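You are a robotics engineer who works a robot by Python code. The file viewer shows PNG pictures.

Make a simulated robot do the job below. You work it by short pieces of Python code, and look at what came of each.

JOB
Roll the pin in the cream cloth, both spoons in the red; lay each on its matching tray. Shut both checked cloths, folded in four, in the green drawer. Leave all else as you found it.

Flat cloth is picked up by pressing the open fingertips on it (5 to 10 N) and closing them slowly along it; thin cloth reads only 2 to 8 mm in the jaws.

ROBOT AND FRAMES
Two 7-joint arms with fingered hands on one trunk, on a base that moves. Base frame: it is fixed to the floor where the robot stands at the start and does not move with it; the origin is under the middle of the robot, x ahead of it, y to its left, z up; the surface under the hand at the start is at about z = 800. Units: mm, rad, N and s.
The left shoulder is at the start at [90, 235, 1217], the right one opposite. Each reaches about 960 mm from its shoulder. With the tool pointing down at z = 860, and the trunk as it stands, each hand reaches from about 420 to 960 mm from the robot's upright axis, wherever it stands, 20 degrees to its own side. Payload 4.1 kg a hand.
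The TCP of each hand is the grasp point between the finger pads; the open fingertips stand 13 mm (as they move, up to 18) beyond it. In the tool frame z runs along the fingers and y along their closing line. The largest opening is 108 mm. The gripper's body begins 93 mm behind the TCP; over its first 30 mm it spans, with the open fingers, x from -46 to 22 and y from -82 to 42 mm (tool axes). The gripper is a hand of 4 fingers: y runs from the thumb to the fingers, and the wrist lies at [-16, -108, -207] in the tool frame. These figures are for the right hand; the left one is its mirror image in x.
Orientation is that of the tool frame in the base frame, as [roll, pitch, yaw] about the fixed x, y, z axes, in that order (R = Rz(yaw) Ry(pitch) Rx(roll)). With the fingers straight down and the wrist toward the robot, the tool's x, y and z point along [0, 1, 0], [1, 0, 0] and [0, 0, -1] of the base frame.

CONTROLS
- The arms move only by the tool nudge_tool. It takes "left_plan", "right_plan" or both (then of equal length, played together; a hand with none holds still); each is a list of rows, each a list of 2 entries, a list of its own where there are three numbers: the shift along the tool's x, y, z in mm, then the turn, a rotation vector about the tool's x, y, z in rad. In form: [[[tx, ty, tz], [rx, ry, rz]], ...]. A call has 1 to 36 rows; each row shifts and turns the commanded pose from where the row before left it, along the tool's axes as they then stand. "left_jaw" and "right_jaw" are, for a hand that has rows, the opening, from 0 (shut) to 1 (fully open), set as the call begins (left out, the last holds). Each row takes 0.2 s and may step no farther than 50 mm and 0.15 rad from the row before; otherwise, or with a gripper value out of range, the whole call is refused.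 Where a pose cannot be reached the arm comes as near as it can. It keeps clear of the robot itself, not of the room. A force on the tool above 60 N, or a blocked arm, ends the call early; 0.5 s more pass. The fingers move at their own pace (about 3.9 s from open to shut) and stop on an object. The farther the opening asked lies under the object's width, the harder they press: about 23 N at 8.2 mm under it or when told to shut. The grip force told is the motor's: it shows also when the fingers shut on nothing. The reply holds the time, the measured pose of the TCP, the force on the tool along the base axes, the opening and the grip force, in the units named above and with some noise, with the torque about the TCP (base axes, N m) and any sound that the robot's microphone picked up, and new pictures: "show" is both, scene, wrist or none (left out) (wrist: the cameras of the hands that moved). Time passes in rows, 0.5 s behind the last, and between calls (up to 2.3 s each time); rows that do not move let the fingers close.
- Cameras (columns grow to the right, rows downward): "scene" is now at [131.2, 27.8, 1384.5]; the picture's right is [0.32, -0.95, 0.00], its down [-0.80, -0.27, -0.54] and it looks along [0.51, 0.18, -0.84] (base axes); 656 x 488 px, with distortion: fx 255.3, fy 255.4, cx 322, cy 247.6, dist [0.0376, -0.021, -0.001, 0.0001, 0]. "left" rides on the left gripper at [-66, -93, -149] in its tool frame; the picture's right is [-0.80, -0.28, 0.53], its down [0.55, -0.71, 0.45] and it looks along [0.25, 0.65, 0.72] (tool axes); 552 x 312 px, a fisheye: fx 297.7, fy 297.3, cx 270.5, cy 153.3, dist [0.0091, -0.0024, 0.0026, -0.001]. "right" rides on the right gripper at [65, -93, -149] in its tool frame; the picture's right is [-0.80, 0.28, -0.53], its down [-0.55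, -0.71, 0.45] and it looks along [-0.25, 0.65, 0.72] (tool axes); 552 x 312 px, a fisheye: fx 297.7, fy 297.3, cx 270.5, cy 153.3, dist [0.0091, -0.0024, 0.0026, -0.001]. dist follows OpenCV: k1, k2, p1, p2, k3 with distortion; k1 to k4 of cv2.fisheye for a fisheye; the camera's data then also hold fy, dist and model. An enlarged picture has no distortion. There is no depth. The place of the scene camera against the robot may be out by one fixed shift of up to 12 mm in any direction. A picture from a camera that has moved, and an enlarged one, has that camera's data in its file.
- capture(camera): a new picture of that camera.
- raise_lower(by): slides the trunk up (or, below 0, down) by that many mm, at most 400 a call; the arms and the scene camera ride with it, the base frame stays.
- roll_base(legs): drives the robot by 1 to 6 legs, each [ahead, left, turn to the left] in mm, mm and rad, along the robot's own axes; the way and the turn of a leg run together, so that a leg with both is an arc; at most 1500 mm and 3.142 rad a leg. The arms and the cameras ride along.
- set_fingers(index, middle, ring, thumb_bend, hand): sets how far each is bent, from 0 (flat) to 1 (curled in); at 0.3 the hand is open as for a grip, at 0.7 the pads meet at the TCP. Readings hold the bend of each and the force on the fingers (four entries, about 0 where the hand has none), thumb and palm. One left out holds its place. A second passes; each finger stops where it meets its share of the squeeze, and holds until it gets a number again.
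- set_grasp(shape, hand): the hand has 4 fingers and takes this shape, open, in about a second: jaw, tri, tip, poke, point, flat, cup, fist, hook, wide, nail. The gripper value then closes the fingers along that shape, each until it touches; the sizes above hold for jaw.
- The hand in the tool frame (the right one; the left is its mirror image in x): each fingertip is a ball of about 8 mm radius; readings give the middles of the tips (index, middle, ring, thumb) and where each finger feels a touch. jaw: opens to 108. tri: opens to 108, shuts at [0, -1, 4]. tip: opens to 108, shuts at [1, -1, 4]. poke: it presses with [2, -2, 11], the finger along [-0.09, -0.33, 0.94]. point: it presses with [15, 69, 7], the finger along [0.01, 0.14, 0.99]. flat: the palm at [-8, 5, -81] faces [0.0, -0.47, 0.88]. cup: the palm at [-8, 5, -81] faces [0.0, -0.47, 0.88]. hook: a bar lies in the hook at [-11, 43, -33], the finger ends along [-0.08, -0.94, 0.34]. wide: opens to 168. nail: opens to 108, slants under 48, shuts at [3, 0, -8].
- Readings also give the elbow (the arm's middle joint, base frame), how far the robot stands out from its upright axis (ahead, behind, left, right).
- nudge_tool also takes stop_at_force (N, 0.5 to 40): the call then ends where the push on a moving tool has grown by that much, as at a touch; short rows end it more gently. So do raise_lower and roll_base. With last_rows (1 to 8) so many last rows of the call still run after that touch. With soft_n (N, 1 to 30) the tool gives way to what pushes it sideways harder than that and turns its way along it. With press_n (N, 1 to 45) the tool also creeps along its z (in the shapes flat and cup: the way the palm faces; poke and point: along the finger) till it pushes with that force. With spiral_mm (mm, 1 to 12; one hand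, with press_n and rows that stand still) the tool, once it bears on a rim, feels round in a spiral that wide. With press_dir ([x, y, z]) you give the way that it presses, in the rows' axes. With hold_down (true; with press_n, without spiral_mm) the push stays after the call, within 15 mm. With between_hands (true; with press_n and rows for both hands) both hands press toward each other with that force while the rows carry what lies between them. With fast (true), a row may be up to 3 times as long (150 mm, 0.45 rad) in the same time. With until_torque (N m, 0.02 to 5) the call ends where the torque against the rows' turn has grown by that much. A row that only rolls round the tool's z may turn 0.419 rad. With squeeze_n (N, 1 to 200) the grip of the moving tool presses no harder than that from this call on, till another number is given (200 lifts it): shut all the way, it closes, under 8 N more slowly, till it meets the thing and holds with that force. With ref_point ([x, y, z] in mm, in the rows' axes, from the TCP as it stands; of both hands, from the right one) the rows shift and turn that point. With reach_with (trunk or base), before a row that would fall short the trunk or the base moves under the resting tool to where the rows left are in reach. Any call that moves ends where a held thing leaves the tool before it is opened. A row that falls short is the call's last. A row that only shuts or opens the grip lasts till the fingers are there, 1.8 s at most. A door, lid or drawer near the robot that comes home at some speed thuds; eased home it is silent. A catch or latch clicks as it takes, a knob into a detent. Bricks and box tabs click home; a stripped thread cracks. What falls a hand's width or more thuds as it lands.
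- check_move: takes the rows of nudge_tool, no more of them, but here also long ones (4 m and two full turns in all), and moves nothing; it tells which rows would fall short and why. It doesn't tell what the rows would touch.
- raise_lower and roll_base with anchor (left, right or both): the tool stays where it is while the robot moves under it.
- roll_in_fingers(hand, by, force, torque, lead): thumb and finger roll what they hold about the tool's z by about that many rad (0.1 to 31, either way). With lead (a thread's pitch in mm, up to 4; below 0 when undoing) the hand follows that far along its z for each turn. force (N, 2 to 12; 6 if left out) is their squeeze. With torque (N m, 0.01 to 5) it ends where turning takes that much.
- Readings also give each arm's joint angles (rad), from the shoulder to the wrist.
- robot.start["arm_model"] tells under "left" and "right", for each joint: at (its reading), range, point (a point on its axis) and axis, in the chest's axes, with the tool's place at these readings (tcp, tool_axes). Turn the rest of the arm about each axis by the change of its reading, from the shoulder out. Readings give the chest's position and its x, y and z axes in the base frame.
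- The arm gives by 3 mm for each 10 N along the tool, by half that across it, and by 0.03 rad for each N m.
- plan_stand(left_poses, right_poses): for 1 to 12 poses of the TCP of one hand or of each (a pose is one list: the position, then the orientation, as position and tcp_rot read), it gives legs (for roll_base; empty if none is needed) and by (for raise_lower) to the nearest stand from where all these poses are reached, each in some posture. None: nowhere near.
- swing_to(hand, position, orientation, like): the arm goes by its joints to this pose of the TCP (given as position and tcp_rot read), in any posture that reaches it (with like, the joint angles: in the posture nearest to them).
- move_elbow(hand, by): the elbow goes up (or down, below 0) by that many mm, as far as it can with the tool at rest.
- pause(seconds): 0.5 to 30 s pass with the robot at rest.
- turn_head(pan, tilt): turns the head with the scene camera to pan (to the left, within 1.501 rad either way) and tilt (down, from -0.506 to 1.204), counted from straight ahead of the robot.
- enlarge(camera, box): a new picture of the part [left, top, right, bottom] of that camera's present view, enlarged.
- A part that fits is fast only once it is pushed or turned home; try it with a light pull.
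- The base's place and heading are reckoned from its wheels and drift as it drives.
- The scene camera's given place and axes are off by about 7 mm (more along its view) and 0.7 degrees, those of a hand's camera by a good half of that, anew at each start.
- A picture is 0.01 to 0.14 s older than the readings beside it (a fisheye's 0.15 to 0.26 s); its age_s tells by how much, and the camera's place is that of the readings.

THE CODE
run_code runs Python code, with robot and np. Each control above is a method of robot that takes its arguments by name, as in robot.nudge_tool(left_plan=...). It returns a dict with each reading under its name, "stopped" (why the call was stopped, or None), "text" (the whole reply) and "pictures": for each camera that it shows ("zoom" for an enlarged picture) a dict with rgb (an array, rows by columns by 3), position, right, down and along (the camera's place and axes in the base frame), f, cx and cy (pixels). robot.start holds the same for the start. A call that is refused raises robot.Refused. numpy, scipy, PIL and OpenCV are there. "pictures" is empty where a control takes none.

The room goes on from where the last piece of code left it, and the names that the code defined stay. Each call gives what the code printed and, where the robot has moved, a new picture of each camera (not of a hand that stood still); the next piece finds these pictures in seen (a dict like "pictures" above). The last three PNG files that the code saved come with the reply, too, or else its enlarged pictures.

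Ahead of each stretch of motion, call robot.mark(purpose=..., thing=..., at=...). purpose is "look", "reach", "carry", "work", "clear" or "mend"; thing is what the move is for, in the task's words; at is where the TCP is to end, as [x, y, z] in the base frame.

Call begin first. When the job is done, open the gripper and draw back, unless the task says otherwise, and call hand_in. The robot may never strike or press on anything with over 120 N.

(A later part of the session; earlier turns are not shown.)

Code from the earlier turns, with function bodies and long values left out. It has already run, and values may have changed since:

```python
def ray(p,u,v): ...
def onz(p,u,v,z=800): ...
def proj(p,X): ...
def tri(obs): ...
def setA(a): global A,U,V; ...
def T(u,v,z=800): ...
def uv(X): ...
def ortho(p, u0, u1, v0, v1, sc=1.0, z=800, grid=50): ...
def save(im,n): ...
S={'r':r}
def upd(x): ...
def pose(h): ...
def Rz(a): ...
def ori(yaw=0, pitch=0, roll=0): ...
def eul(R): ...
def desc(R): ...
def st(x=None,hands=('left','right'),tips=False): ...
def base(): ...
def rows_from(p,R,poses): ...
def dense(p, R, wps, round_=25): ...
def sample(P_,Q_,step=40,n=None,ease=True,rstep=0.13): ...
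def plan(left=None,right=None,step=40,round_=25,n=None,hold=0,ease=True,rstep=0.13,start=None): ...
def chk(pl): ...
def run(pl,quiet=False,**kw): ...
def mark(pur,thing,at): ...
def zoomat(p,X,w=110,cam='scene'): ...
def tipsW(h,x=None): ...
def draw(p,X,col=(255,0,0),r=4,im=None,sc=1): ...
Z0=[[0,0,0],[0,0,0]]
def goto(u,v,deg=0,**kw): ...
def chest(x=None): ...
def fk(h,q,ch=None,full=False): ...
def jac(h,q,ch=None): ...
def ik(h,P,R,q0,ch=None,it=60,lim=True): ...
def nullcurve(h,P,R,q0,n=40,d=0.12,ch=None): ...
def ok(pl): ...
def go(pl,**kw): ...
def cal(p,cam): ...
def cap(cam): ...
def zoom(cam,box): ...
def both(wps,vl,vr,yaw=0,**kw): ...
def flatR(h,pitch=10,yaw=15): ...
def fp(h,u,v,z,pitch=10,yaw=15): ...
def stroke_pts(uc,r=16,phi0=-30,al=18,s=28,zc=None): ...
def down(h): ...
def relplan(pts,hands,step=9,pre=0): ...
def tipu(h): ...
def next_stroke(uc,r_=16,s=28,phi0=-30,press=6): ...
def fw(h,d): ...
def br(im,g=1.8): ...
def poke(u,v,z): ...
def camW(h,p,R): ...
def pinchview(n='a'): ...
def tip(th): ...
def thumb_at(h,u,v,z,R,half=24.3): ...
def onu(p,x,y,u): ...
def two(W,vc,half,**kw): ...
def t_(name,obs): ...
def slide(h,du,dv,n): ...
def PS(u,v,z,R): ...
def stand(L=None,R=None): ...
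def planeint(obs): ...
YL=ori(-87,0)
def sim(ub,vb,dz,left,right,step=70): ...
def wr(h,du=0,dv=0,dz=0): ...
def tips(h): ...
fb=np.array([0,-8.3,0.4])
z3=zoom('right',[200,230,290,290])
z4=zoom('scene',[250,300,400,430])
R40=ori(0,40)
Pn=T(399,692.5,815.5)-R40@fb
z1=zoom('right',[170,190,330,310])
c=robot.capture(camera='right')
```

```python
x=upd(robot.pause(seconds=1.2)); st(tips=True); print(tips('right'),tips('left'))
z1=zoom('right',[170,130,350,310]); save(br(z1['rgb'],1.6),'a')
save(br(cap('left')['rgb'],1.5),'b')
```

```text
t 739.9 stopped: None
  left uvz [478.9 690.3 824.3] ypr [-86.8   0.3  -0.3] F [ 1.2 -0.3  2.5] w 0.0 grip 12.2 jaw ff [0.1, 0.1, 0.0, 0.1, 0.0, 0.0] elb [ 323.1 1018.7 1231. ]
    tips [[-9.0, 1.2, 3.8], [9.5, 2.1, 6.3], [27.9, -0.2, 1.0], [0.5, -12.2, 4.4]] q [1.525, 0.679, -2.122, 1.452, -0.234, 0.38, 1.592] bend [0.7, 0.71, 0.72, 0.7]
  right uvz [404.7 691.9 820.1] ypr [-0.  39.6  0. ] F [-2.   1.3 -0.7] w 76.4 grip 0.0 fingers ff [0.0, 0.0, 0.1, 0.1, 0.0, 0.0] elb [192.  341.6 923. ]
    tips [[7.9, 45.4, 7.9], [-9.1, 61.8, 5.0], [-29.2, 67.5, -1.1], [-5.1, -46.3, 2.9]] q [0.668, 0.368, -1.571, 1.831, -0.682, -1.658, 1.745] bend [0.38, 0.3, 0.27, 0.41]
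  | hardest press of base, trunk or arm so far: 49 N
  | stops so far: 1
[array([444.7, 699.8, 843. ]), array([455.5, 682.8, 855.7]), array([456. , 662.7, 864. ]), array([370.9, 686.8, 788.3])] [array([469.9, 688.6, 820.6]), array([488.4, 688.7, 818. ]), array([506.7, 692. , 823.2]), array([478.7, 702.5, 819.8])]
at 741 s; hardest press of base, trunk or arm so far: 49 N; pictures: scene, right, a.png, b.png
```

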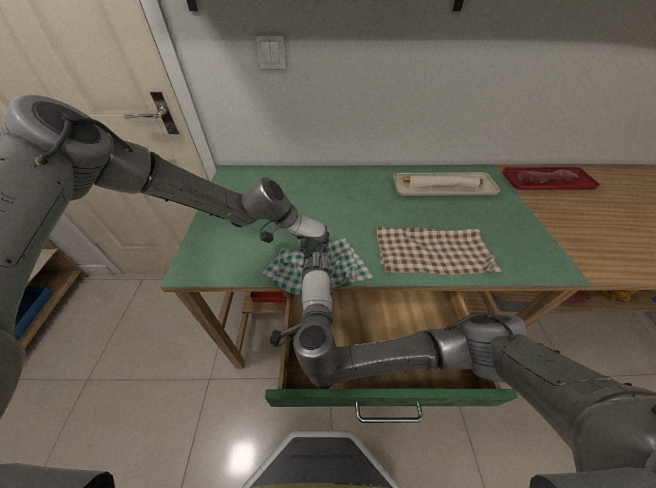

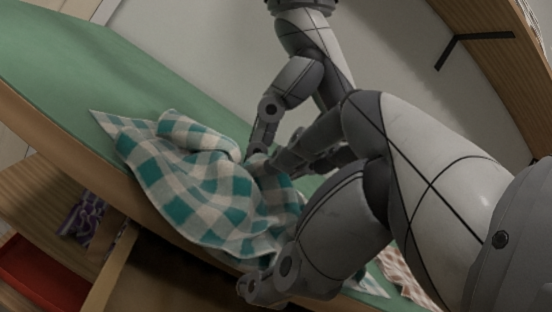

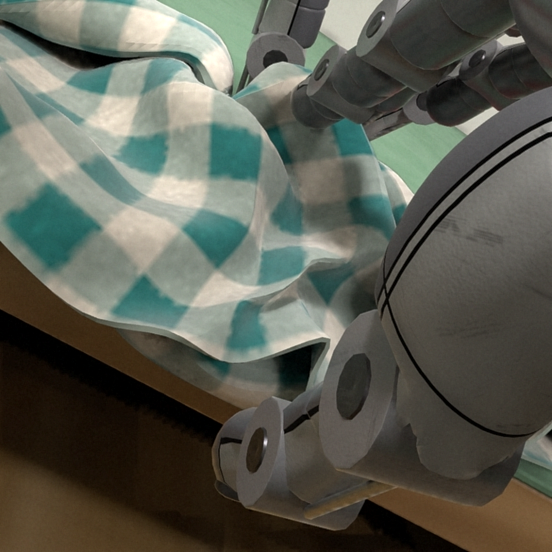

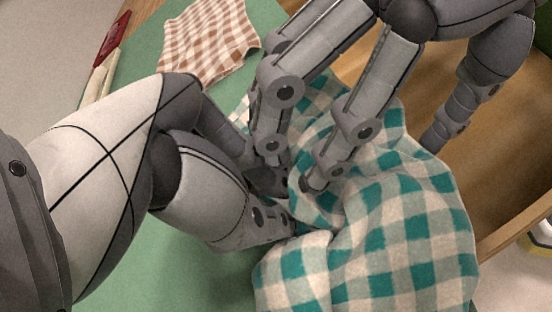

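```python
print(uv(z1['position']))
for px in [(125,337),(170,372),(215,397),(250,405),(230,362),(320,340)]:
    print('R',px,[uv(onu(z1,*px,u)) for u in (398,392,386,380)])
print('face bottom',[uv(onu(z1,*px,401)) for px in [(10,315),(220,422),(480,535)]])
z3=zoom('right',[200,225,300,290]); save(br(z3['rgb'],2.0),'a')
z2=zoom('left',[260,110,480,260]); save(br(z2['rgb'],1.6),'b')
```

```text
[239.5 759.1 878.5]
R (125, 337) [array([398. , 715.9, 784.8]), array([392. , 717.6, 788.4]), array([386. , 719.2, 791.9]), array([380. , 720.8, 795.4])]
R (170, 372) [array([398. , 702.8, 782.6]), array([392. , 704.9, 786.3]), array([386. , 707. , 789.9]), array([380. , 709.2, 793.5])]
R (215, 397) [array([398. , 690.6, 782.5]), array([392. , 693.2, 786.2]), array([386. , 695.7, 789.8]), array([380. , 698.3, 793.4])]
R (250, 405) [array([398. , 682.5, 785. ]), array([392. , 685.4, 788.5]), array([386. , 688.3, 792. ]), array([380. , 691.2, 795.6])]
R (230, 362) [array([398. , 692.9, 791.7]), array([392. , 695.4, 795. ]), array([386. , 697.9, 798.3]), array([380. , 700.4, 801.6])]
R (320, 340) [array([398. , 678.8, 807. ]), array([392. , 681.9, 809.7]), array([386. , 684.9, 812.4]), array([380. , 687.9, 815.1])]
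face bottom [array([401. , 738.8, 774.6]), array([401. , 684.4, 775.8]), array([401. , 608.4, 782.3])]
at 741 s; hardest press of base, trunk or arm so far: 49 N; pictures: a.png, b.png
```

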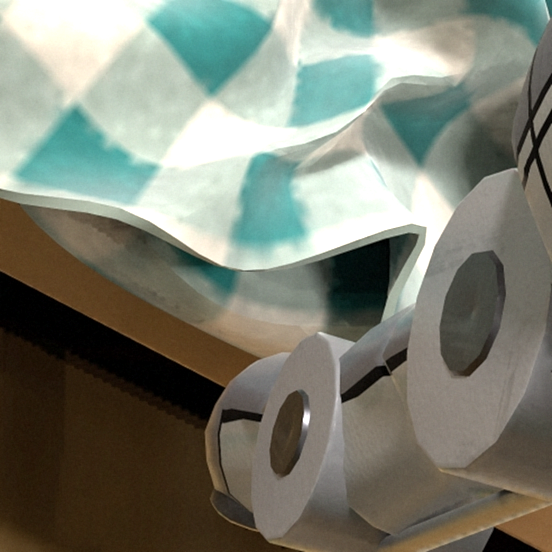

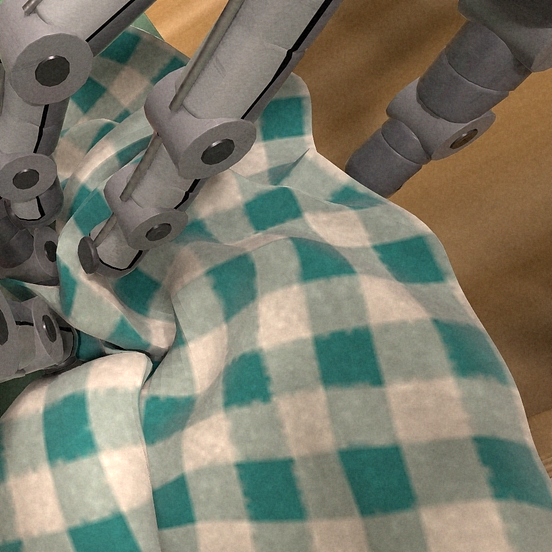

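```python
R42=ori(0,42)
W=[(T(396,693.5,808),R42),(T(397,693.5,803),R42)]
mark('reach','green checked cloth',T(409,693.5,798.5))
x=go(plan(right=W,step=5,hold=7,round_=2),right_jaw=0.41,squeeze_n=14); print(tips('right'))
x=go(plan(right=[(T(403,693.5,799.5),R42),(T(409,693.5,798.5),R42)],step=4,hold=2,round_=2)); st(tips=True); print(tips('right'))
z1=zoom('right',[170,130,350,310]); save(br(z1['rgb'],1.8),'a')
z2=zoom('left',[260,110,480,260]); save(br(z2['rgb'],1.6),'b')
```

```text
t 743.6 stopped: None
  right uvz [397.4 693.1 803.5] ypr [-0.  41.9 -0.1] F [0.1 0.4 0.3] w 43.2 grip 0.1 jaw ff [0.1, 0.0, 0.0, 0.0, 0.0, 0.0] elb [183.1 344.1 915. ]
  | right joints allow a turn about the tool's z of: [1.222, -2.793]
  | hardest press of base, trunk or arm so far: 49 N
  | stops so far: 1
[array([423.1, 701.4, 821. ]), array([422. , 683.6, 819.8]), array([419.8, 664.9, 823.2]), array([376.7, 690.1, 781.7])]
t 745.5 stopped: None
  right uvz [409.1 693.6 798.9] ypr [-0.  41.9 -0.1] F [-0.7 -0.3 -1.3] w 43.6 grip 0.1 jaw ff [0.1, 0.0, 0.0, 0.0, 0.0, 0.0] elb [189.  345.7 919. ]
  | right joints allow a turn about the tool's z of: [1.222, -2.618]
  | hardest press of base, trunk or arm so far: 49 N
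  | stops so far: 1
t 745.5 stopped: None
  left uvz [478.4 690.7 823.8] ypr [-86.9   0.3  -0.2] F [-0.9  0.3  2.1] w 0.0 grip 6.3 jaw ff [0.0, 0.1, 0.0, 0.0, 0.1, 0.0] elb [ 324.  1019.2 1231. ]
    tips [[-10.1, 1.4, 4.1], [10.0, 2.0, 5.0], [27.9, -0.2, 1.0], [0.5, -12.2, 4.4]] q [1.525, 0.681, -2.122, 1.456, -0.236, 0.379, 1.59] bend [0.7, 0.71, 0.72, 0.7]
  right uvz [409.1 693.6 798.9] ypr [-0.  41.9 -0.1] F [-0.7 -0.3 -1.3] w 43.6 grip 0.1 jaw ff [0.1, 0.0, 0.0, 0.0, 0.0, 0.0] elb [189.  345.7 919. ]
    tips [[7.6, 28.6, 4.7], [-9.8, 30.0, 3.4], [-28.2, 29.8, 0.3], [-3.0, -30.0, 2.3]] q [0.66, 0.354, -1.602, 1.74, -0.733, -1.628, 1.813] bend [0.54, 0.53, 0.54, 0.54]
  | right joints allow a turn about the tool's z of: [1.222, -2.618]
  | hardest press of base, trunk or arm so far: 49 N
  | stops so far: 1
[array([433.5, 701.2, 814.5]), array([433.7, 683.8, 816.4]), array([431.4, 665.4, 818.6]), array([388.3, 690.6, 777.1])]
at 746 s; hardest press of base, trunk or arm so far: 49 N; pictures: scene, right, a.png, b.png
```

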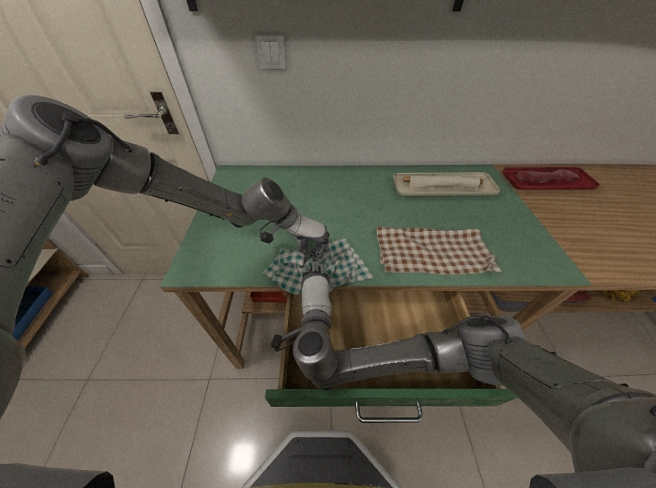

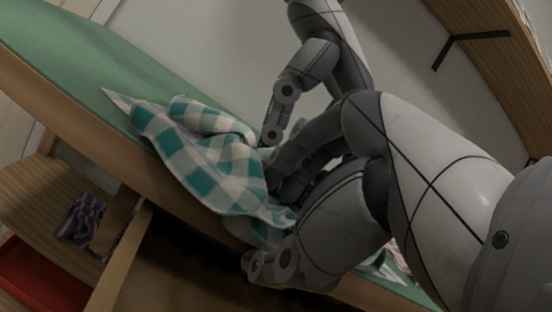

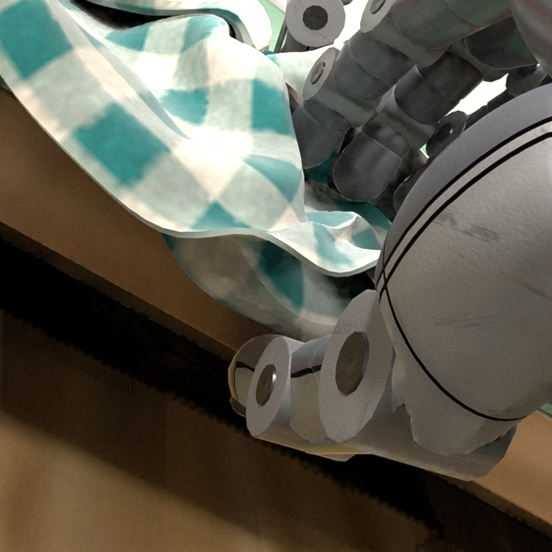

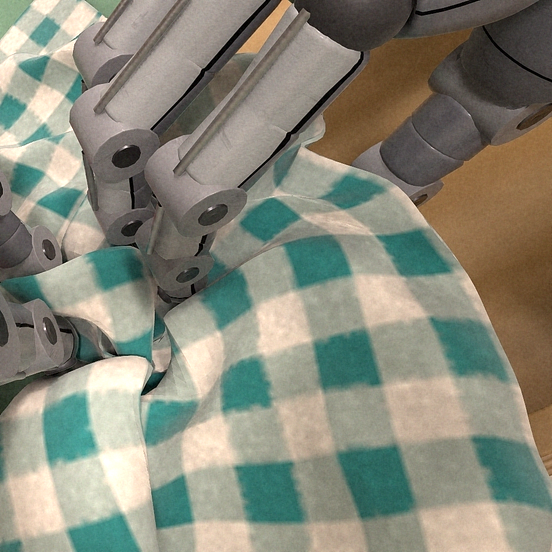

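```python
mark('reach','green checked cloth',T(398,693.5,809))
x=go({'right_plan':[wr('right',1,0,-3.6),wr('right',3.3,0,-0.3),Z0,Z0]}); print(tips('right'))
z1=zoom('right',[190,200,330,310]); save(br(z1['rgb'],1.8),'a')
```

```text
t 746.8 stopped: None
  right uvz [412.4 693.5 794.9] ypr [-0.1 42.  -0.1] F [-1.9 -0.9  1.6] w 43.9 grip 0.1 jaw ff [0.1, 0.0, 0.0, 0.0, 0.7, 0.0] elb [187.7 346.2 919. ]
  | right joints allow a turn about the tool's z of: [1.222, -2.618]
  | hardest press of base, trunk or arm so far: 49 N
  | stops so far: 1
[array([437.3, 701.5, 812.6]), array([436.9, 683.6, 812.5]), array([434.6, 665.2, 814.7]), array([391.6, 689.8, 771.8])]
at 747 s; hardest press of base, trunk or arm so far: 49 N; pictures: scene, right, a.png
```

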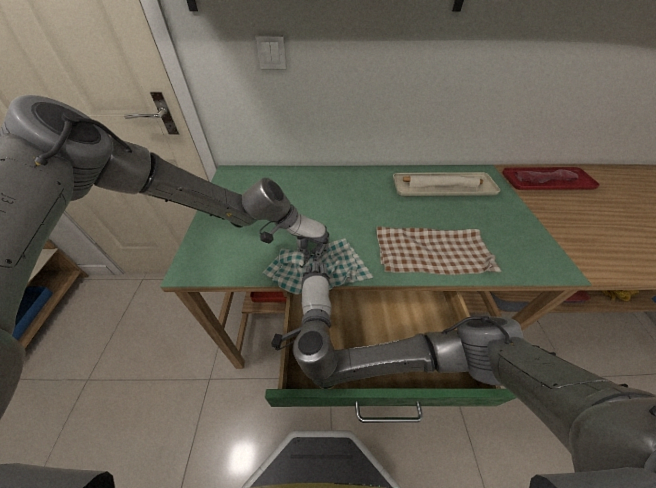

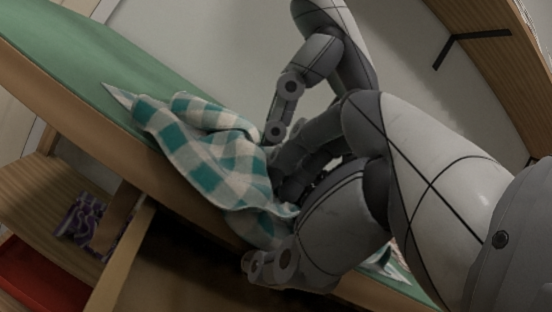

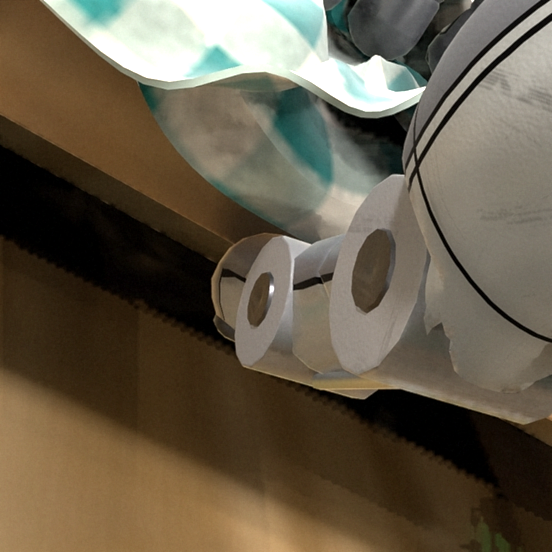

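```python
mark('reach','green checked cloth',T(397,693.5,808))
rr=[wr('right',-15.5/8,0,12.5/8)]*8+[Z0]*4
x=run({'right_plan':rr},right_jaw=0,squeeze_n=14,press_n=4); st(tips=True); print(tips('right'))
z1=zoom('right',[170,160,330,300]); save(br(z1['rgb'],1.8),'a')
z2=zoom('left',[260,110,480,260]); save(br(z2['rgb'],1.6),'b')
```

```text
t 749.9 stopped: None
  right uvz [404.2 693.5 804.8] ypr [-0.2 42.4  0.1] F [ 1.7 -1.2 11.3] w 12.3 grip 5.2 jaw ff [0.0, 0.1, 0.0, 0.0, 1.9, 0.1] elb [186.8 345.8 918. ]
  | right joints allow a turn about the tool's z of: [1.222, -2.793]
  | hardest press of base, trunk or arm so far: 49 N
  | stops so far: 1
t 749.9 stopped: None
  left uvz [477.9 690.4 823.8] ypr [-86.9   0.3  -0.2] F [-1.   0.3  2. ] w 0.0 grip 5.4 jaw ff [0.0, 0.1, 0.1, 0.0, 0.0, 0.0] elb [ 323.1 1018.7 1231. ]
    tips [[-10.1, 1.4, 4.1], [10.0, 2.0, 5.0], [27.9, -0.2, 1.0], [0.5, -12.2, 4.4]] q [1.524, 0.679, -2.122, 1.452, -0.236, 0.379, 1.59] bend [0.7, 0.71, 0.72, 0.7]
  right uvz [404.2 693.5 804.8] ypr [-0.2 42.4  0.1] F [ 1.7 -1.2 11.3] w 12.3 grip 5.2 jaw ff [0.0, 0.1, 0.0, 0.0, 1.9, 0.1] elb [186.8 345.8 918. ]
    tips [[9.0, 9.5, 5.0], [-9.6, 11.1, 4.9], [-28.3, 6.7, 1.1], [-0.5, -18.4, 2.0]] q [0.653, 0.354, -1.599, 1.756, -0.747, -1.641, 1.799] bend [0.66, 0.67, 0.7, 0.61]
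  | right joints allow a turn about the tool's z of: [1.222, -2.793]
  | hardest press of base, trunk or arm so far: 49 N
  | stops so far: 1
[array([414.6, 702.5, 807.5]), array([415.6, 683.9, 808.7]), array([409.8, 665.2, 808.5]), array([391.9, 693.1, 790.9])]
at 750 s; hardest press of base, trunk or arm so far: 49 N; pictures: scene, right, a.png, b.png
```

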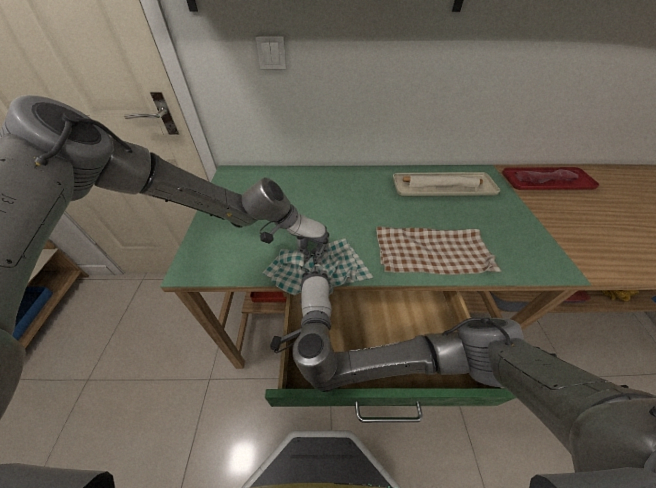

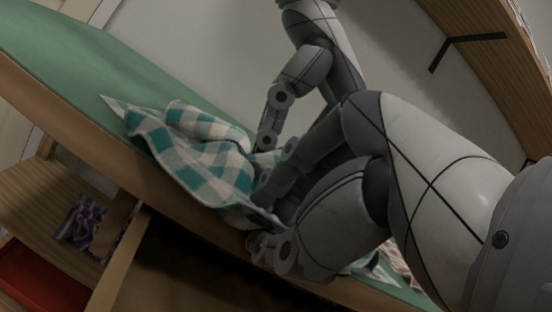

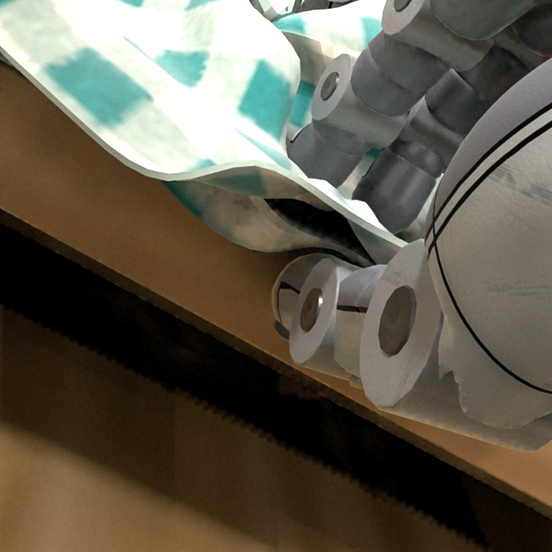

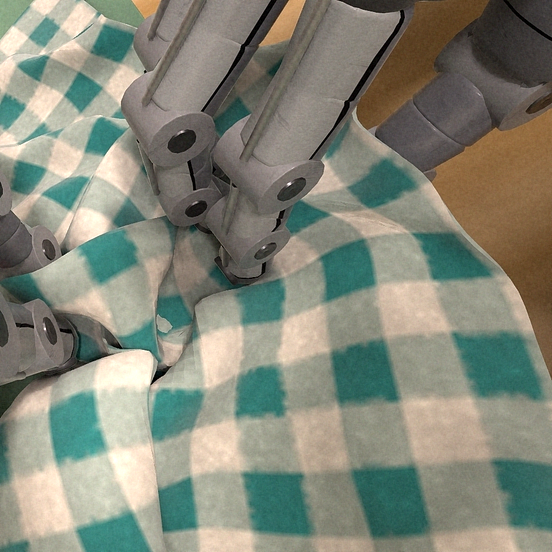

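```python
rr=[wr('right',-1.5,0,2.2),wr('right',-2,0,2),wr('right',-2.3,0,2),wr('right',-2.2,0,2)]+[Z0]*4
x=run({'right_plan':rr}); st(tips=True); print(tips('right'))
z1=zoom('right',[170,160,330,300]); save(br(z1['rgb'],1.5),'a')
z2=zoom('left',[230,130,430,280]); save(br(z2['rgb'],1.6),'b')
```

```text
t 752.0 stopped: None
  right uvz [395.9 693.7 810.6] ypr [-0.2 42.6  0. ] F [3.  0.4 4.3] w 0.0 grip 13.7 jaw ff [0.0, 0.0, 0.0, 0.1, 0.1, 0.1] elb [183.6 345.4 916. ]
  | right joints allow a turn about the tool's z of: [1.222, -2.793]
  | hardest press of base, trunk or arm so far: 49 N
  | stops so far: 1
t 752.0 stopped: None
  left uvz [478.2 690.8 823.8] ypr [-86.9   0.3  -0.2] F [-1.   0.1  2.1] w 0.0 grip 5.2 jaw ff [0.1, 0.0, 0.0, 0.0, 0.1, 0.0] elb [ 324.  1019.2 1231. ]
    tips [[-10.1, 1.4, 4.1], [10.0, 2.0, 5.0], [27.9, -0.2, 1.0], [0.5, -12.2, 4.4]] q [1.524, 0.681, -2.122, 1.454, -0.236, 0.379, 1.59] bend [0.7, 0.71, 0.72, 0.7]
  right uvz [395.9 693.7 810.6] ypr [-0.2 42.6  0. ] F [3.  0.4 4.3] w 0.0 grip 13.7 jaw ff [0.0, 0.0, 0.0, 0.1, 0.1, 0.1] elb [183.6 345.4 916. ]
    tips [[8.8, 1.6, 3.9], [-8.8, 4.6, 4.6], [-28.1, 1.1, -1.4], [0.3, -12.3, 3.0]] q [0.642, 0.354, -1.6, 1.784, -0.761, -1.662, 1.78] bend [0.7, 0.71, 0.72, 0.66]
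  | right joints allow a turn about the tool's z of: [1.222, -2.793]
  | hardest press of base, trunk or arm so far: 49 N
  | stops so far: 1
[array([399.8, 702.5, 808.8]), array([402.4, 684.9, 810.3]), array([395.7, 665.6, 812.4]), array([388.9, 694. , 800.1])]
at 753 s; hardest press of base, trunk or arm so far: 49 N; pictures: scene, right, a.png, b.png
```

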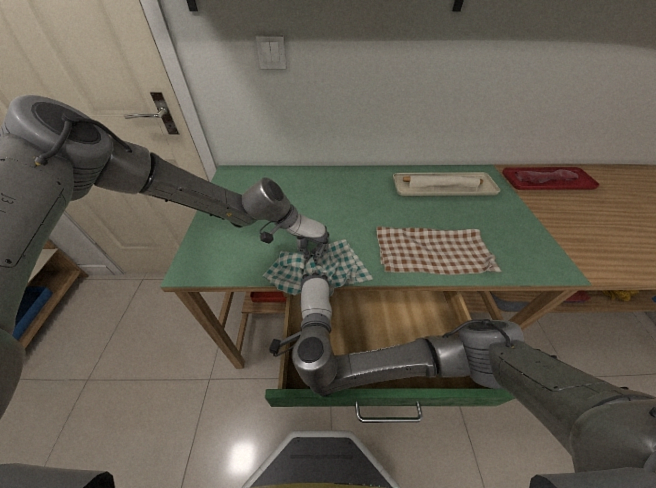

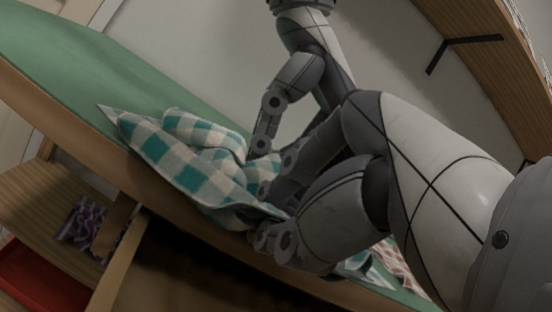

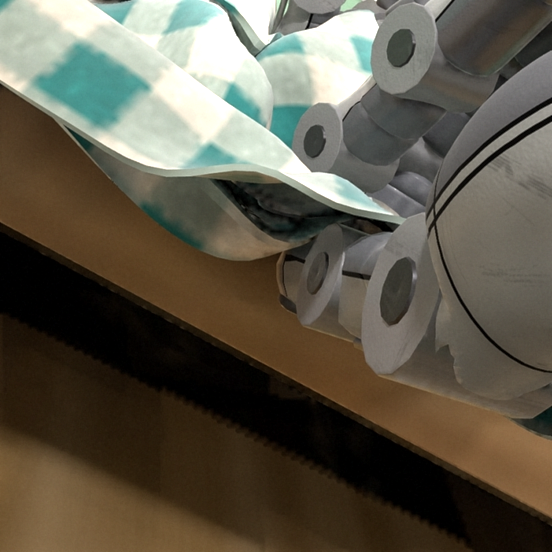

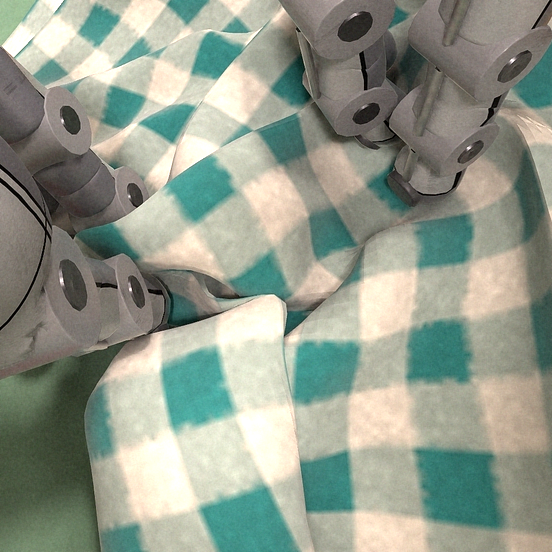

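```python
R25=ori(0,25)
mark('work','green checked cloth',T(396,693,860))
x=go(plan(left=[(T(480,691,835),YL),(T(500,691,862),YL)],right=[(T(394,693.5,825),ori(0,39)),(T(396,693,860),R25)],step=14,hold=1,round_=6),left_jaw=0,right_jaw=0,squeeze_n=14,show='wrist'); st(tips=True)
z1=zoom('right',[60,60,420,312]); save(br(z1['rgb'],1.5),'a')
z2=zoom('left',[200,60,552,312]); save(br(z2['rgb'],1.5),'b')
```

```text
t 754.5 stopped: None
  left uvz [497.3 690.5 861.3] ypr [-87.   -0.2   0. ] F [-8.7  1.4 -2.8] w 0.0 grip 14.0 jaw ff [0.0, 0.0, 0.0, 0.0, 0.0, 0.0] elb [ 324.3 1013.8 1259. ]
  right uvz [397.7 692.6 858.8] ypr [ 0.4 24.7  0. ] F [ 5.7 -0.6 -0.2] w 0.0 grip 14.2 jaw ff [0.1, 0.0, 0.0, 0.0, 0.0, 0.0] elb [205.1 346.6 933. ]
  | left joints allow a turn about the tool's z of: [6.283, -3.665]
  | right joints allow a turn about the tool's z of: [0.873, -2.443]
  | hardest press of base, trunk or arm so far: 49 N
  | stops so far: 1
t 754.5 stopped: None
  left uvz [497.3 690.5 861.3] ypr [-87.   -0.2   0. ] F [-8.7  1.4 -2.8] w 0.0 grip 14.0 jaw ff [0.0, 0.0, 0.0, 0.0, 0.0, 0.0] elb [ 324.3 1013.8 1259. ]
    tips [[-9.6, 2.9, 4.9], [9.2, 3.0, 5.5], [27.9, -0.2, 1.0], [-1.2, -9.3, 3.3]] q [1.599, 0.688, -2.136, 1.431, -0.22, 0.445, 1.621] bend [0.7, 0.71, 0.72, 0.7]
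  right uvz [397.7 692.6 858.8] ypr [ 0.4 24.7  0. ] F [ 5.7 -0.6 -0.2] w 0.0 grip 14.2 jaw ff [0.1, 0.0, 0.0, 0.0, 0.0, 0.0] elb [205.1 346.6 933. ]
    tips [[10.0, 1.7, 4.2], [-9.8, 3.6, 5.4], [-28.1, 1.1, -1.4], [0.7, -11.5, 2.9]] q [0.695, 0.361, -1.403, 2.035, -0.365, -1.745, 1.536] bend [0.7, 0.71, 0.72, 0.67]
  | left joints allow a turn about the tool's z of: [6.283, -3.665]
  | right joints allow a turn about the tool's z of: [0.873, -2.443]
  | hardest press of base, trunk or arm so far: 49 N
  | stops so far: 1
at 755 s; hardest press of base, trunk or arm so far: 49 N; pictures: scene, right, left, a.png, b.png
```

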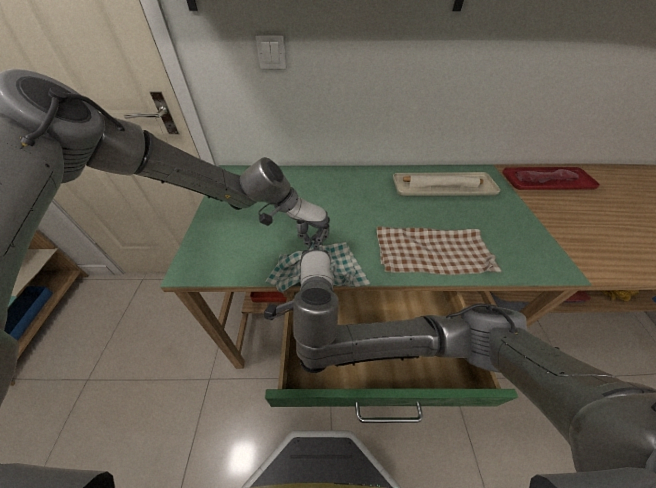

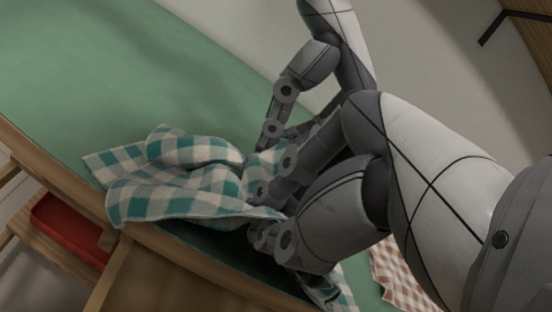

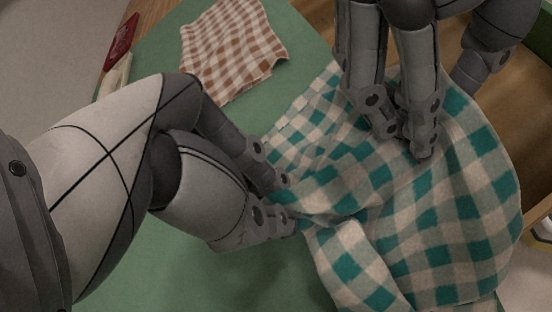

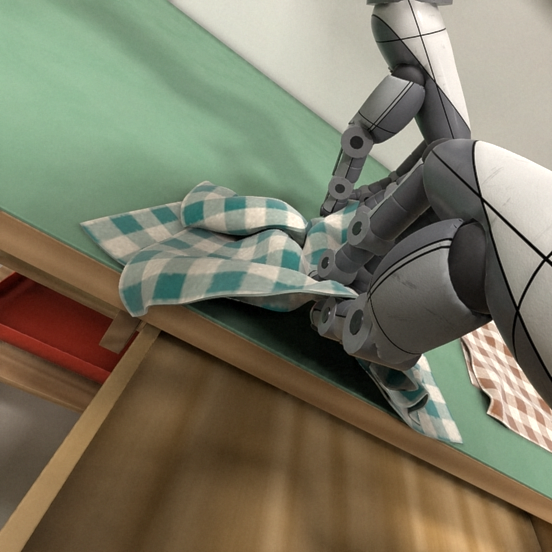

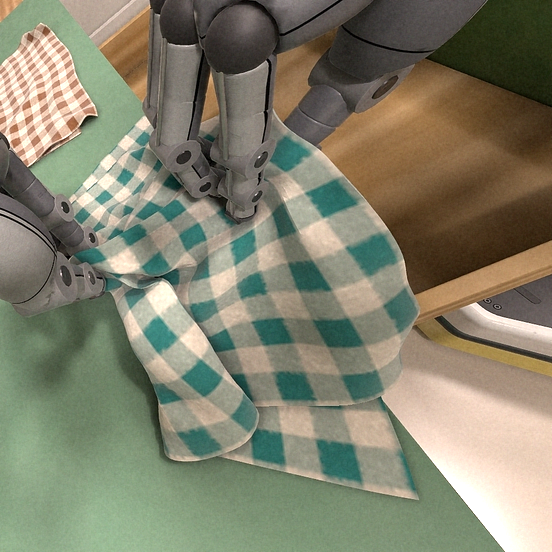

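```python
b0=base()[0]; print(b0)
R5=ori(0,5)
def LW(ur,ul,Rr,pts): return [(T(ul,v-2,z+2),YL) for v,z in pts],[(T(ur,v,z),Rr) for v,z in pts]
pts=[(692,995),(745,870),(690,790),(600,715),(548,697)]
for ub,vb,dz in ((-280,660,0),(-280,660,-80),(-250,660,-80),(-300,640,-100),(-200,660,-60)):
    Lw,Rw=LW(243,341,R5,pts)
    try: print(ub,vb,dz,sim(ub,vb,dz,Lw,Rw,step=90))
    except Exception as e: print(ub,vb,dz,e)
```

```text
[-125.7  659.6    0.1]
-280 660 0 (9, 'every row is in reach')
-280 660 -80 (10, 'every row is in reach')
-250 660 -80 (10, 'every row is in reach')
-300 640 -100 (10, 'every row is in reach')
-200 660 -60 (10, 'every row is in reach')
at 755 s; hardest press of base, trunk or arm so far: 49 N; pictures: scene
```

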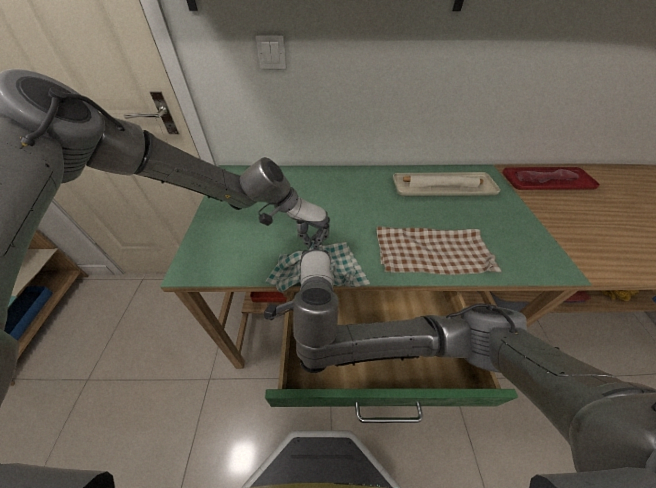

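```python
mark('work','green checked cloth',T(398,693,995))
x=go(plan(left=[(T(495,691,880),YL),(T(495,691,996),YL)],right=[(T(398,693,879),ori(0,22)),(T(398,693,995),R5)],step=22,hold=2,round_=6),show='wrist')
z1=zoom('right',[60,30,420,312]); save(br(z1['rgb'],1.5),'a')
z2=zoom('left',[200,30,552,312]); save(br(z2['rgb'],1.5),'b')
p=cap('scene'); z3=zoomat(p,T(440,692,900),w=160); save(br(z3['rgb'],1.4),'c')
```

```text
t 757.2 stopped: None
  left uvz [494.4 691.6 996.1] ypr [-87.1   0.3  -0.2] F [-9.  -0.8 -2.1] w 0.0 grip 14.3 jaw ff [0.1, 0.0, 0.1, 0.0, 0.1, 0.0] elb [ 298.7 1023.9 1357. ]
  right uvz [398.1 692.3 996. ] ypr [-0.4  5.2 -0.1] F [7.4 0.5 0.7] w 0.0 grip 14.4 jaw ff [0.0, 0.0, 0.0, 0.0, 0.0, 0.0] elb [ 310.2  360.1 1075. ]
  | left joints allow a turn about the tool's z of: [5.411, -1.745]
  | right joints allow a turn about the tool's z of: [1.047, -2.967]
  | hardest press of base, trunk or arm so far: 49 N
  | stops so far: 1
at 760 s; hardest press of base, trunk or arm so far: 49 N; pictures: scene, right, left, a.png, b.png, c.png
```

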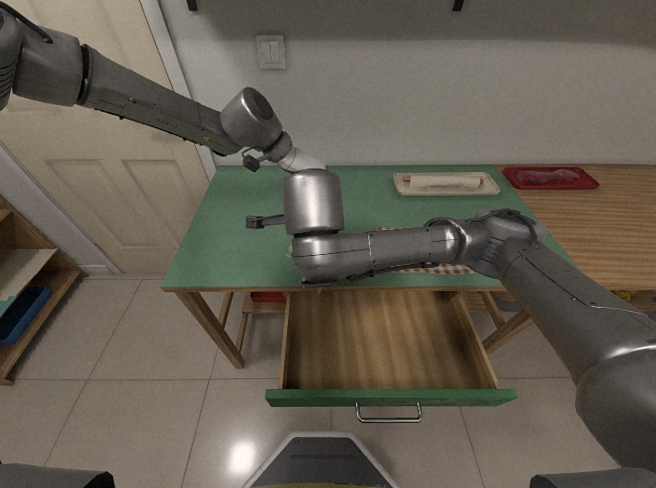

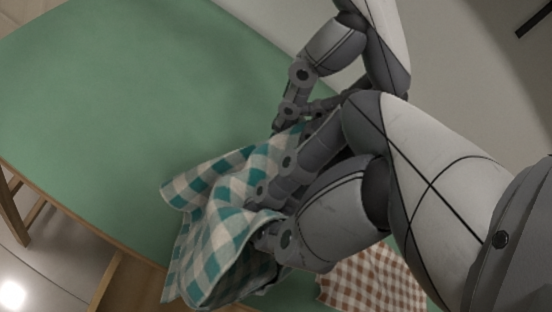

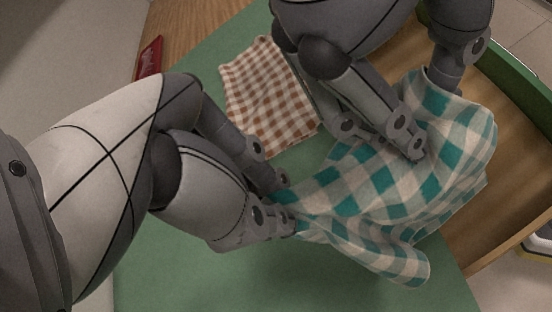

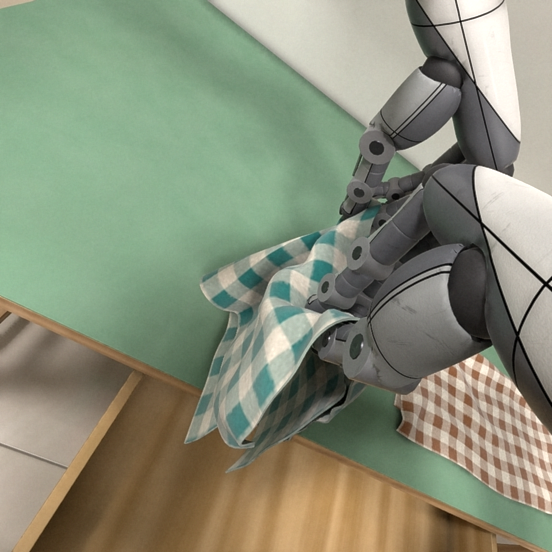

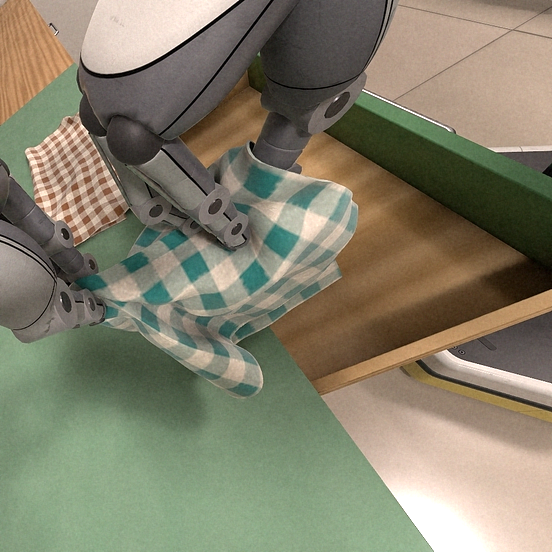

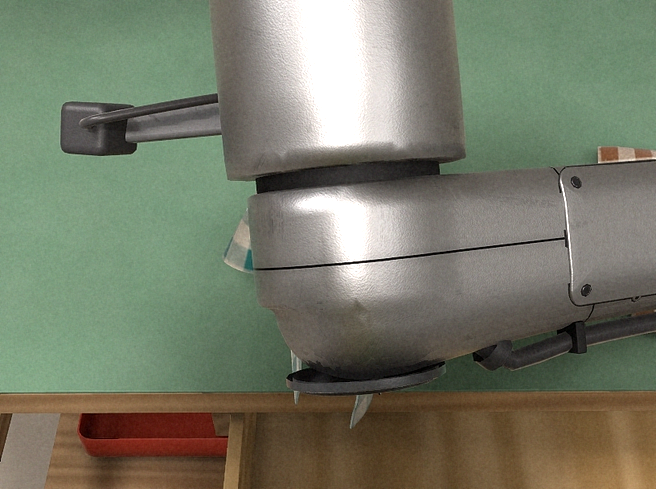

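```python
for nm,a,b in [('flap far',(202,281),(243,398)),('flap near',(232,312),(262,378)),('inner L corner',(185,443),(342,279)),('outer L corner',(232,447),(357,212)),('crease',(228,325),(232,343))]:
    X,e=tri([(z1,*a),(z2,*b)]); print(nm,uv(X),e)
X,e=tri([(z1,226,472),(z3,351,428)]); print('inner R corner',uv(X),e)
X,e=tri([(z1,185,443),(z3,297,403)]); print('inner L corner',uv(X),e)
za=zoom('right',[150,110,330,312]); save(br(za['rgb'],1.5),'a')
zb=zoom('left',[270,110,500,300]); save(br(zb['rgb'],1.5),'b')
```

```text
flap far [448.2 760.3 883.7] [0.4, 0.4]
flap near [429.5 742.4 898.1] [12.8, 12.8]
inner L corner [347.4 713.9 879.5] [0.6, 0.6]
outer L corner [339.2 705.  951.3] [0.4, 0.4]
crease [435.9 722.5 866.5] [0.6, 0.6]
inner R corner [345.5 675.1 847.2] [4.0, 4.0]
inner L corner [351.1 710.1 861. ] [0.1, 0.1]
at 760 s; hardest press of base, trunk or arm so far: 49 N; pictures: a.png, b.png
```

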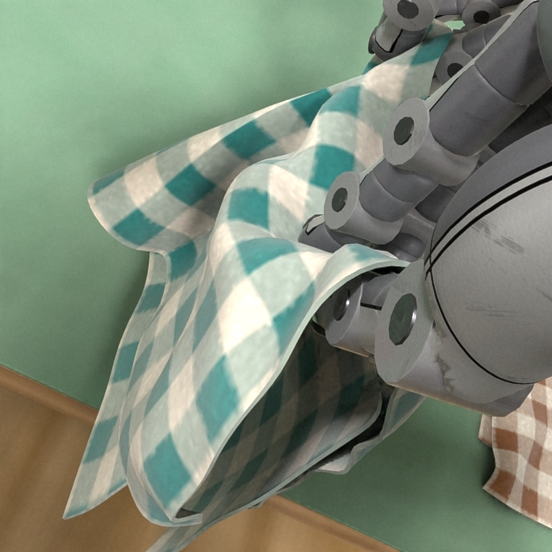

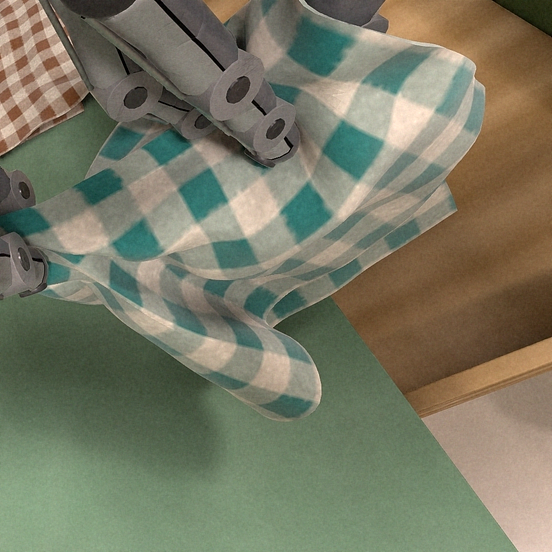

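```python
R50=ori(0,50)
mark('work','green checked cloth',T(372,693,995))
x=go(plan(right=[(T(397,693,996),R50)],rstep=0.12,hold=1))
x=run({'right_plan':[Z0,Z0,wr('right',-3),wr('right',-3),Z0,Z0]},squeeze_n=4,show='wrist'); st(tips=True)
za=zoom('right',[120,110,380,312]); save(br(za['rgb'],1.5),'a')
zb=zoom('left',[270,60,540,300]); save(br(zb['rgb'],1.5),'b')
```

```text
t 763.2 stopped: None
  right uvz [396.9 693.8 995. ] ypr [ 0.7 48.2 -0.4] F [0.9 0.6 0.2] w 0.0 grip 13.5 jaw ff [0.1, 0.0, 0.0, 0.1, 0.1, 0.0] elb [ 308.8  557.9 1340. ]
  | right joints allow a turn about the tool's z of: [0.0, -3.142]
  | hardest press of base, trunk or arm so far: 49 N
  | stops so far: 1
t 765.3 stopped: None
  right uvz [392.9 694.8 995.2] ypr [ 0.7 47.7 -0.4] F [4.2 0.6 0.5] w 0.0 grip 3.8 jaw ff [0.0, 0.0, 0.1, 0.0, 0.0, 0.0] elb [ 308.8  557.9 1340. ]
  | right joints allow a turn about the tool's z of: [0.0, -0.175]
  | hardest press of base, trunk or arm so far: 49 N
  | stops so far: 1
t 765.3 stopped: None
  left uvz [496.4 692.2 996.5] ypr [-87.    0.4   0. ] F [-4.4  1.5  0.6] w 0.0 grip 14.2 jaw ff [0.0, 0.0, 0.0, 0.1, 0.0, 0.0] elb [ 298.7 1023.9 1357. ]
    tips [[-9.1, 0.9, 4.2], [9.5, 1.7, 4.7], [27.9, -0.2, 1.0], [0.1, -10.7, 4.4]] q [1.847, 0.796, -2.159, 1.539, -0.204, 0.567, 1.747] bend [0.7, 0.71, 0.72, 0.7]
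  right uvz [392.9 694.8 995.2] ypr [ 0.7 47.7 -0.4] F [4.2 0.6 0.5] w 0.0 grip 3.8 jaw ff [0.0, 0.0, 0.1, 0.0, 0.0, 0.0] elb [ 308.8  557.9 1340. ]
    tips [[9.1, 2.7, 3.6], [-10.3, 3.4, 5.2], [-28.4, 2.4, -0.5], [0.4, -12.0, 3.6]] q [1.998, 0.127, -2.356, 2.37, 0.503, -2.025, 3.007] bend [0.7, 0.71, 0.71, 0.68]
  | right joints allow a turn about the tool's z of: [0.0, -0.175]
  | hardest press of base, trunk or arm so far: 49 N
  | stops so far: 1
at 766 s; hardest press of base, trunk or arm so far: 49 N; pictures: scene, right, a.png, b.png
```

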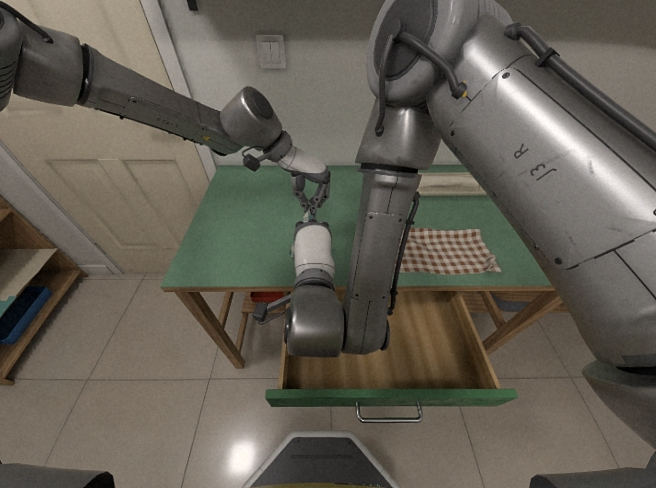

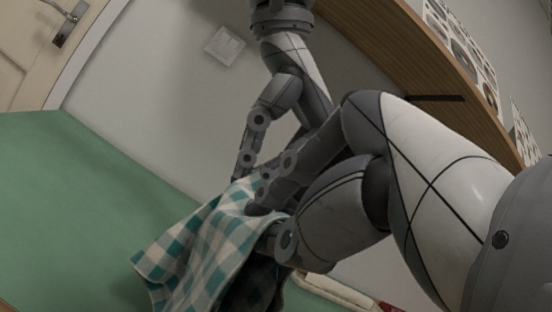

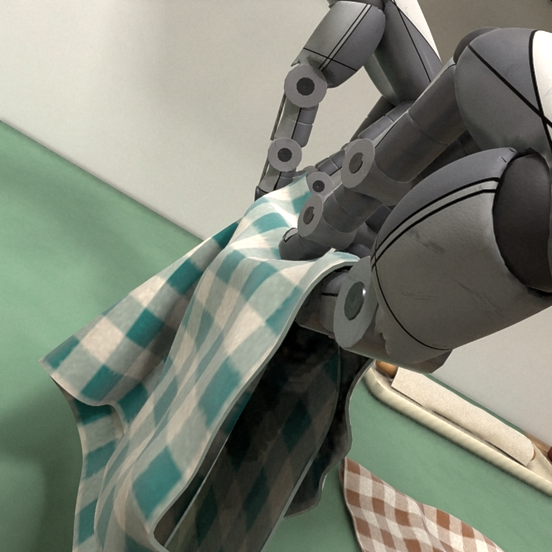

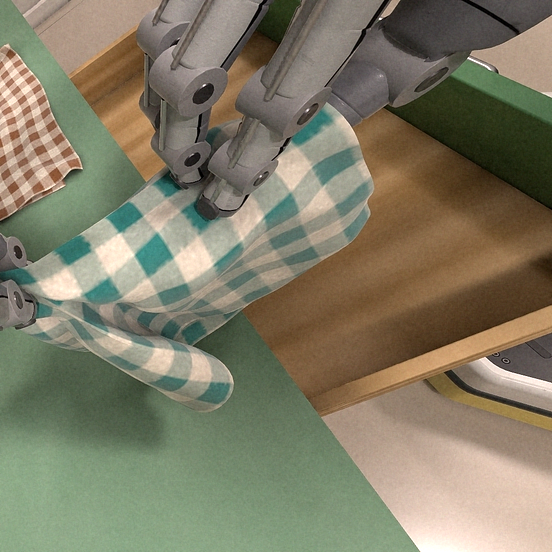

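```python
mark('work','green checked cloth',T(512,692,996))
x=run({'left_plan':[wr('left',2.5)]*6+[Z0,Z0]},stop_at_force=8); st(tips=True)
za=zoom('right',[120,110,380,312]); save(br(za['rgb'],1.5),'a')
zb=zoom('left',[270,60,540,300]); save(br(zb['rgb'],1.5),'b')
```

```text
t 768.1 stopped: None
  left uvz [510.4 692.6 996.2] ypr [-87.1   0.3  -0.2] F [-7.9  0.5  0.1] w 0.0 grip 13.7 jaw ff [0.0, 0.0, 0.0, 0.0, 0.1, 0.0] elb [ 303.4 1018.4 1351. ]
  | left joints allow a turn about the tool's z of: [5.236, -0.873]
  | hardest press of base, trunk or arm so far: 49 N
  | stops so far: 1
t 768.1 stopped: None
  left uvz [510.4 692.6 996.2] ypr [-87.1   0.3  -0.2] F [-7.9  0.5  0.1] w 0.0 grip 13.7 jaw ff [0.0, 0.0, 0.0, 0.0, 0.1, 0.0] elb [ 303.4 1018.4 1351. ]
    tips [[-10.4, 2.0, 3.9], [10.0, 2.0, 5.7], [27.9, -0.2, 1.0], [-0.9, -10.6, 3.7]] q [1.834, 0.777, -2.154, 1.478, -0.19, 0.607, 1.733] bend [0.7, 0.71, 0.72, 0.7]
  right uvz [394.  694.8 995.2] ypr [ 0.7 47.8 -0.4] F [7.8 0.8 0.6] w 0.0 grip 3.5 jaw ff [0.1, 0.1, 0.0, 0.1, 0.0, 0.0] elb [ 308.8  557.9 1340. ]
    tips [[10.4, 3.2, 4.4], [-9.6, 4.4, 6.2], [-28.4, 2.4, -0.5], [-0.1, -12.7, 2.6]] q [1.998, 0.127, -2.358, 2.368, 0.501, -2.025, 3.007] bend [0.69, 0.7, 0.71, 0.67]
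  | left joints allow a turn about the tool's z of: [5.236, -0.873]
  | hardest press of base, trunk or arm so far: 49 N
  | stops so far: 1
at 769 s; hardest press of base, trunk or arm so far: 49 N; pictures: scene, left, a.png, b.png
```

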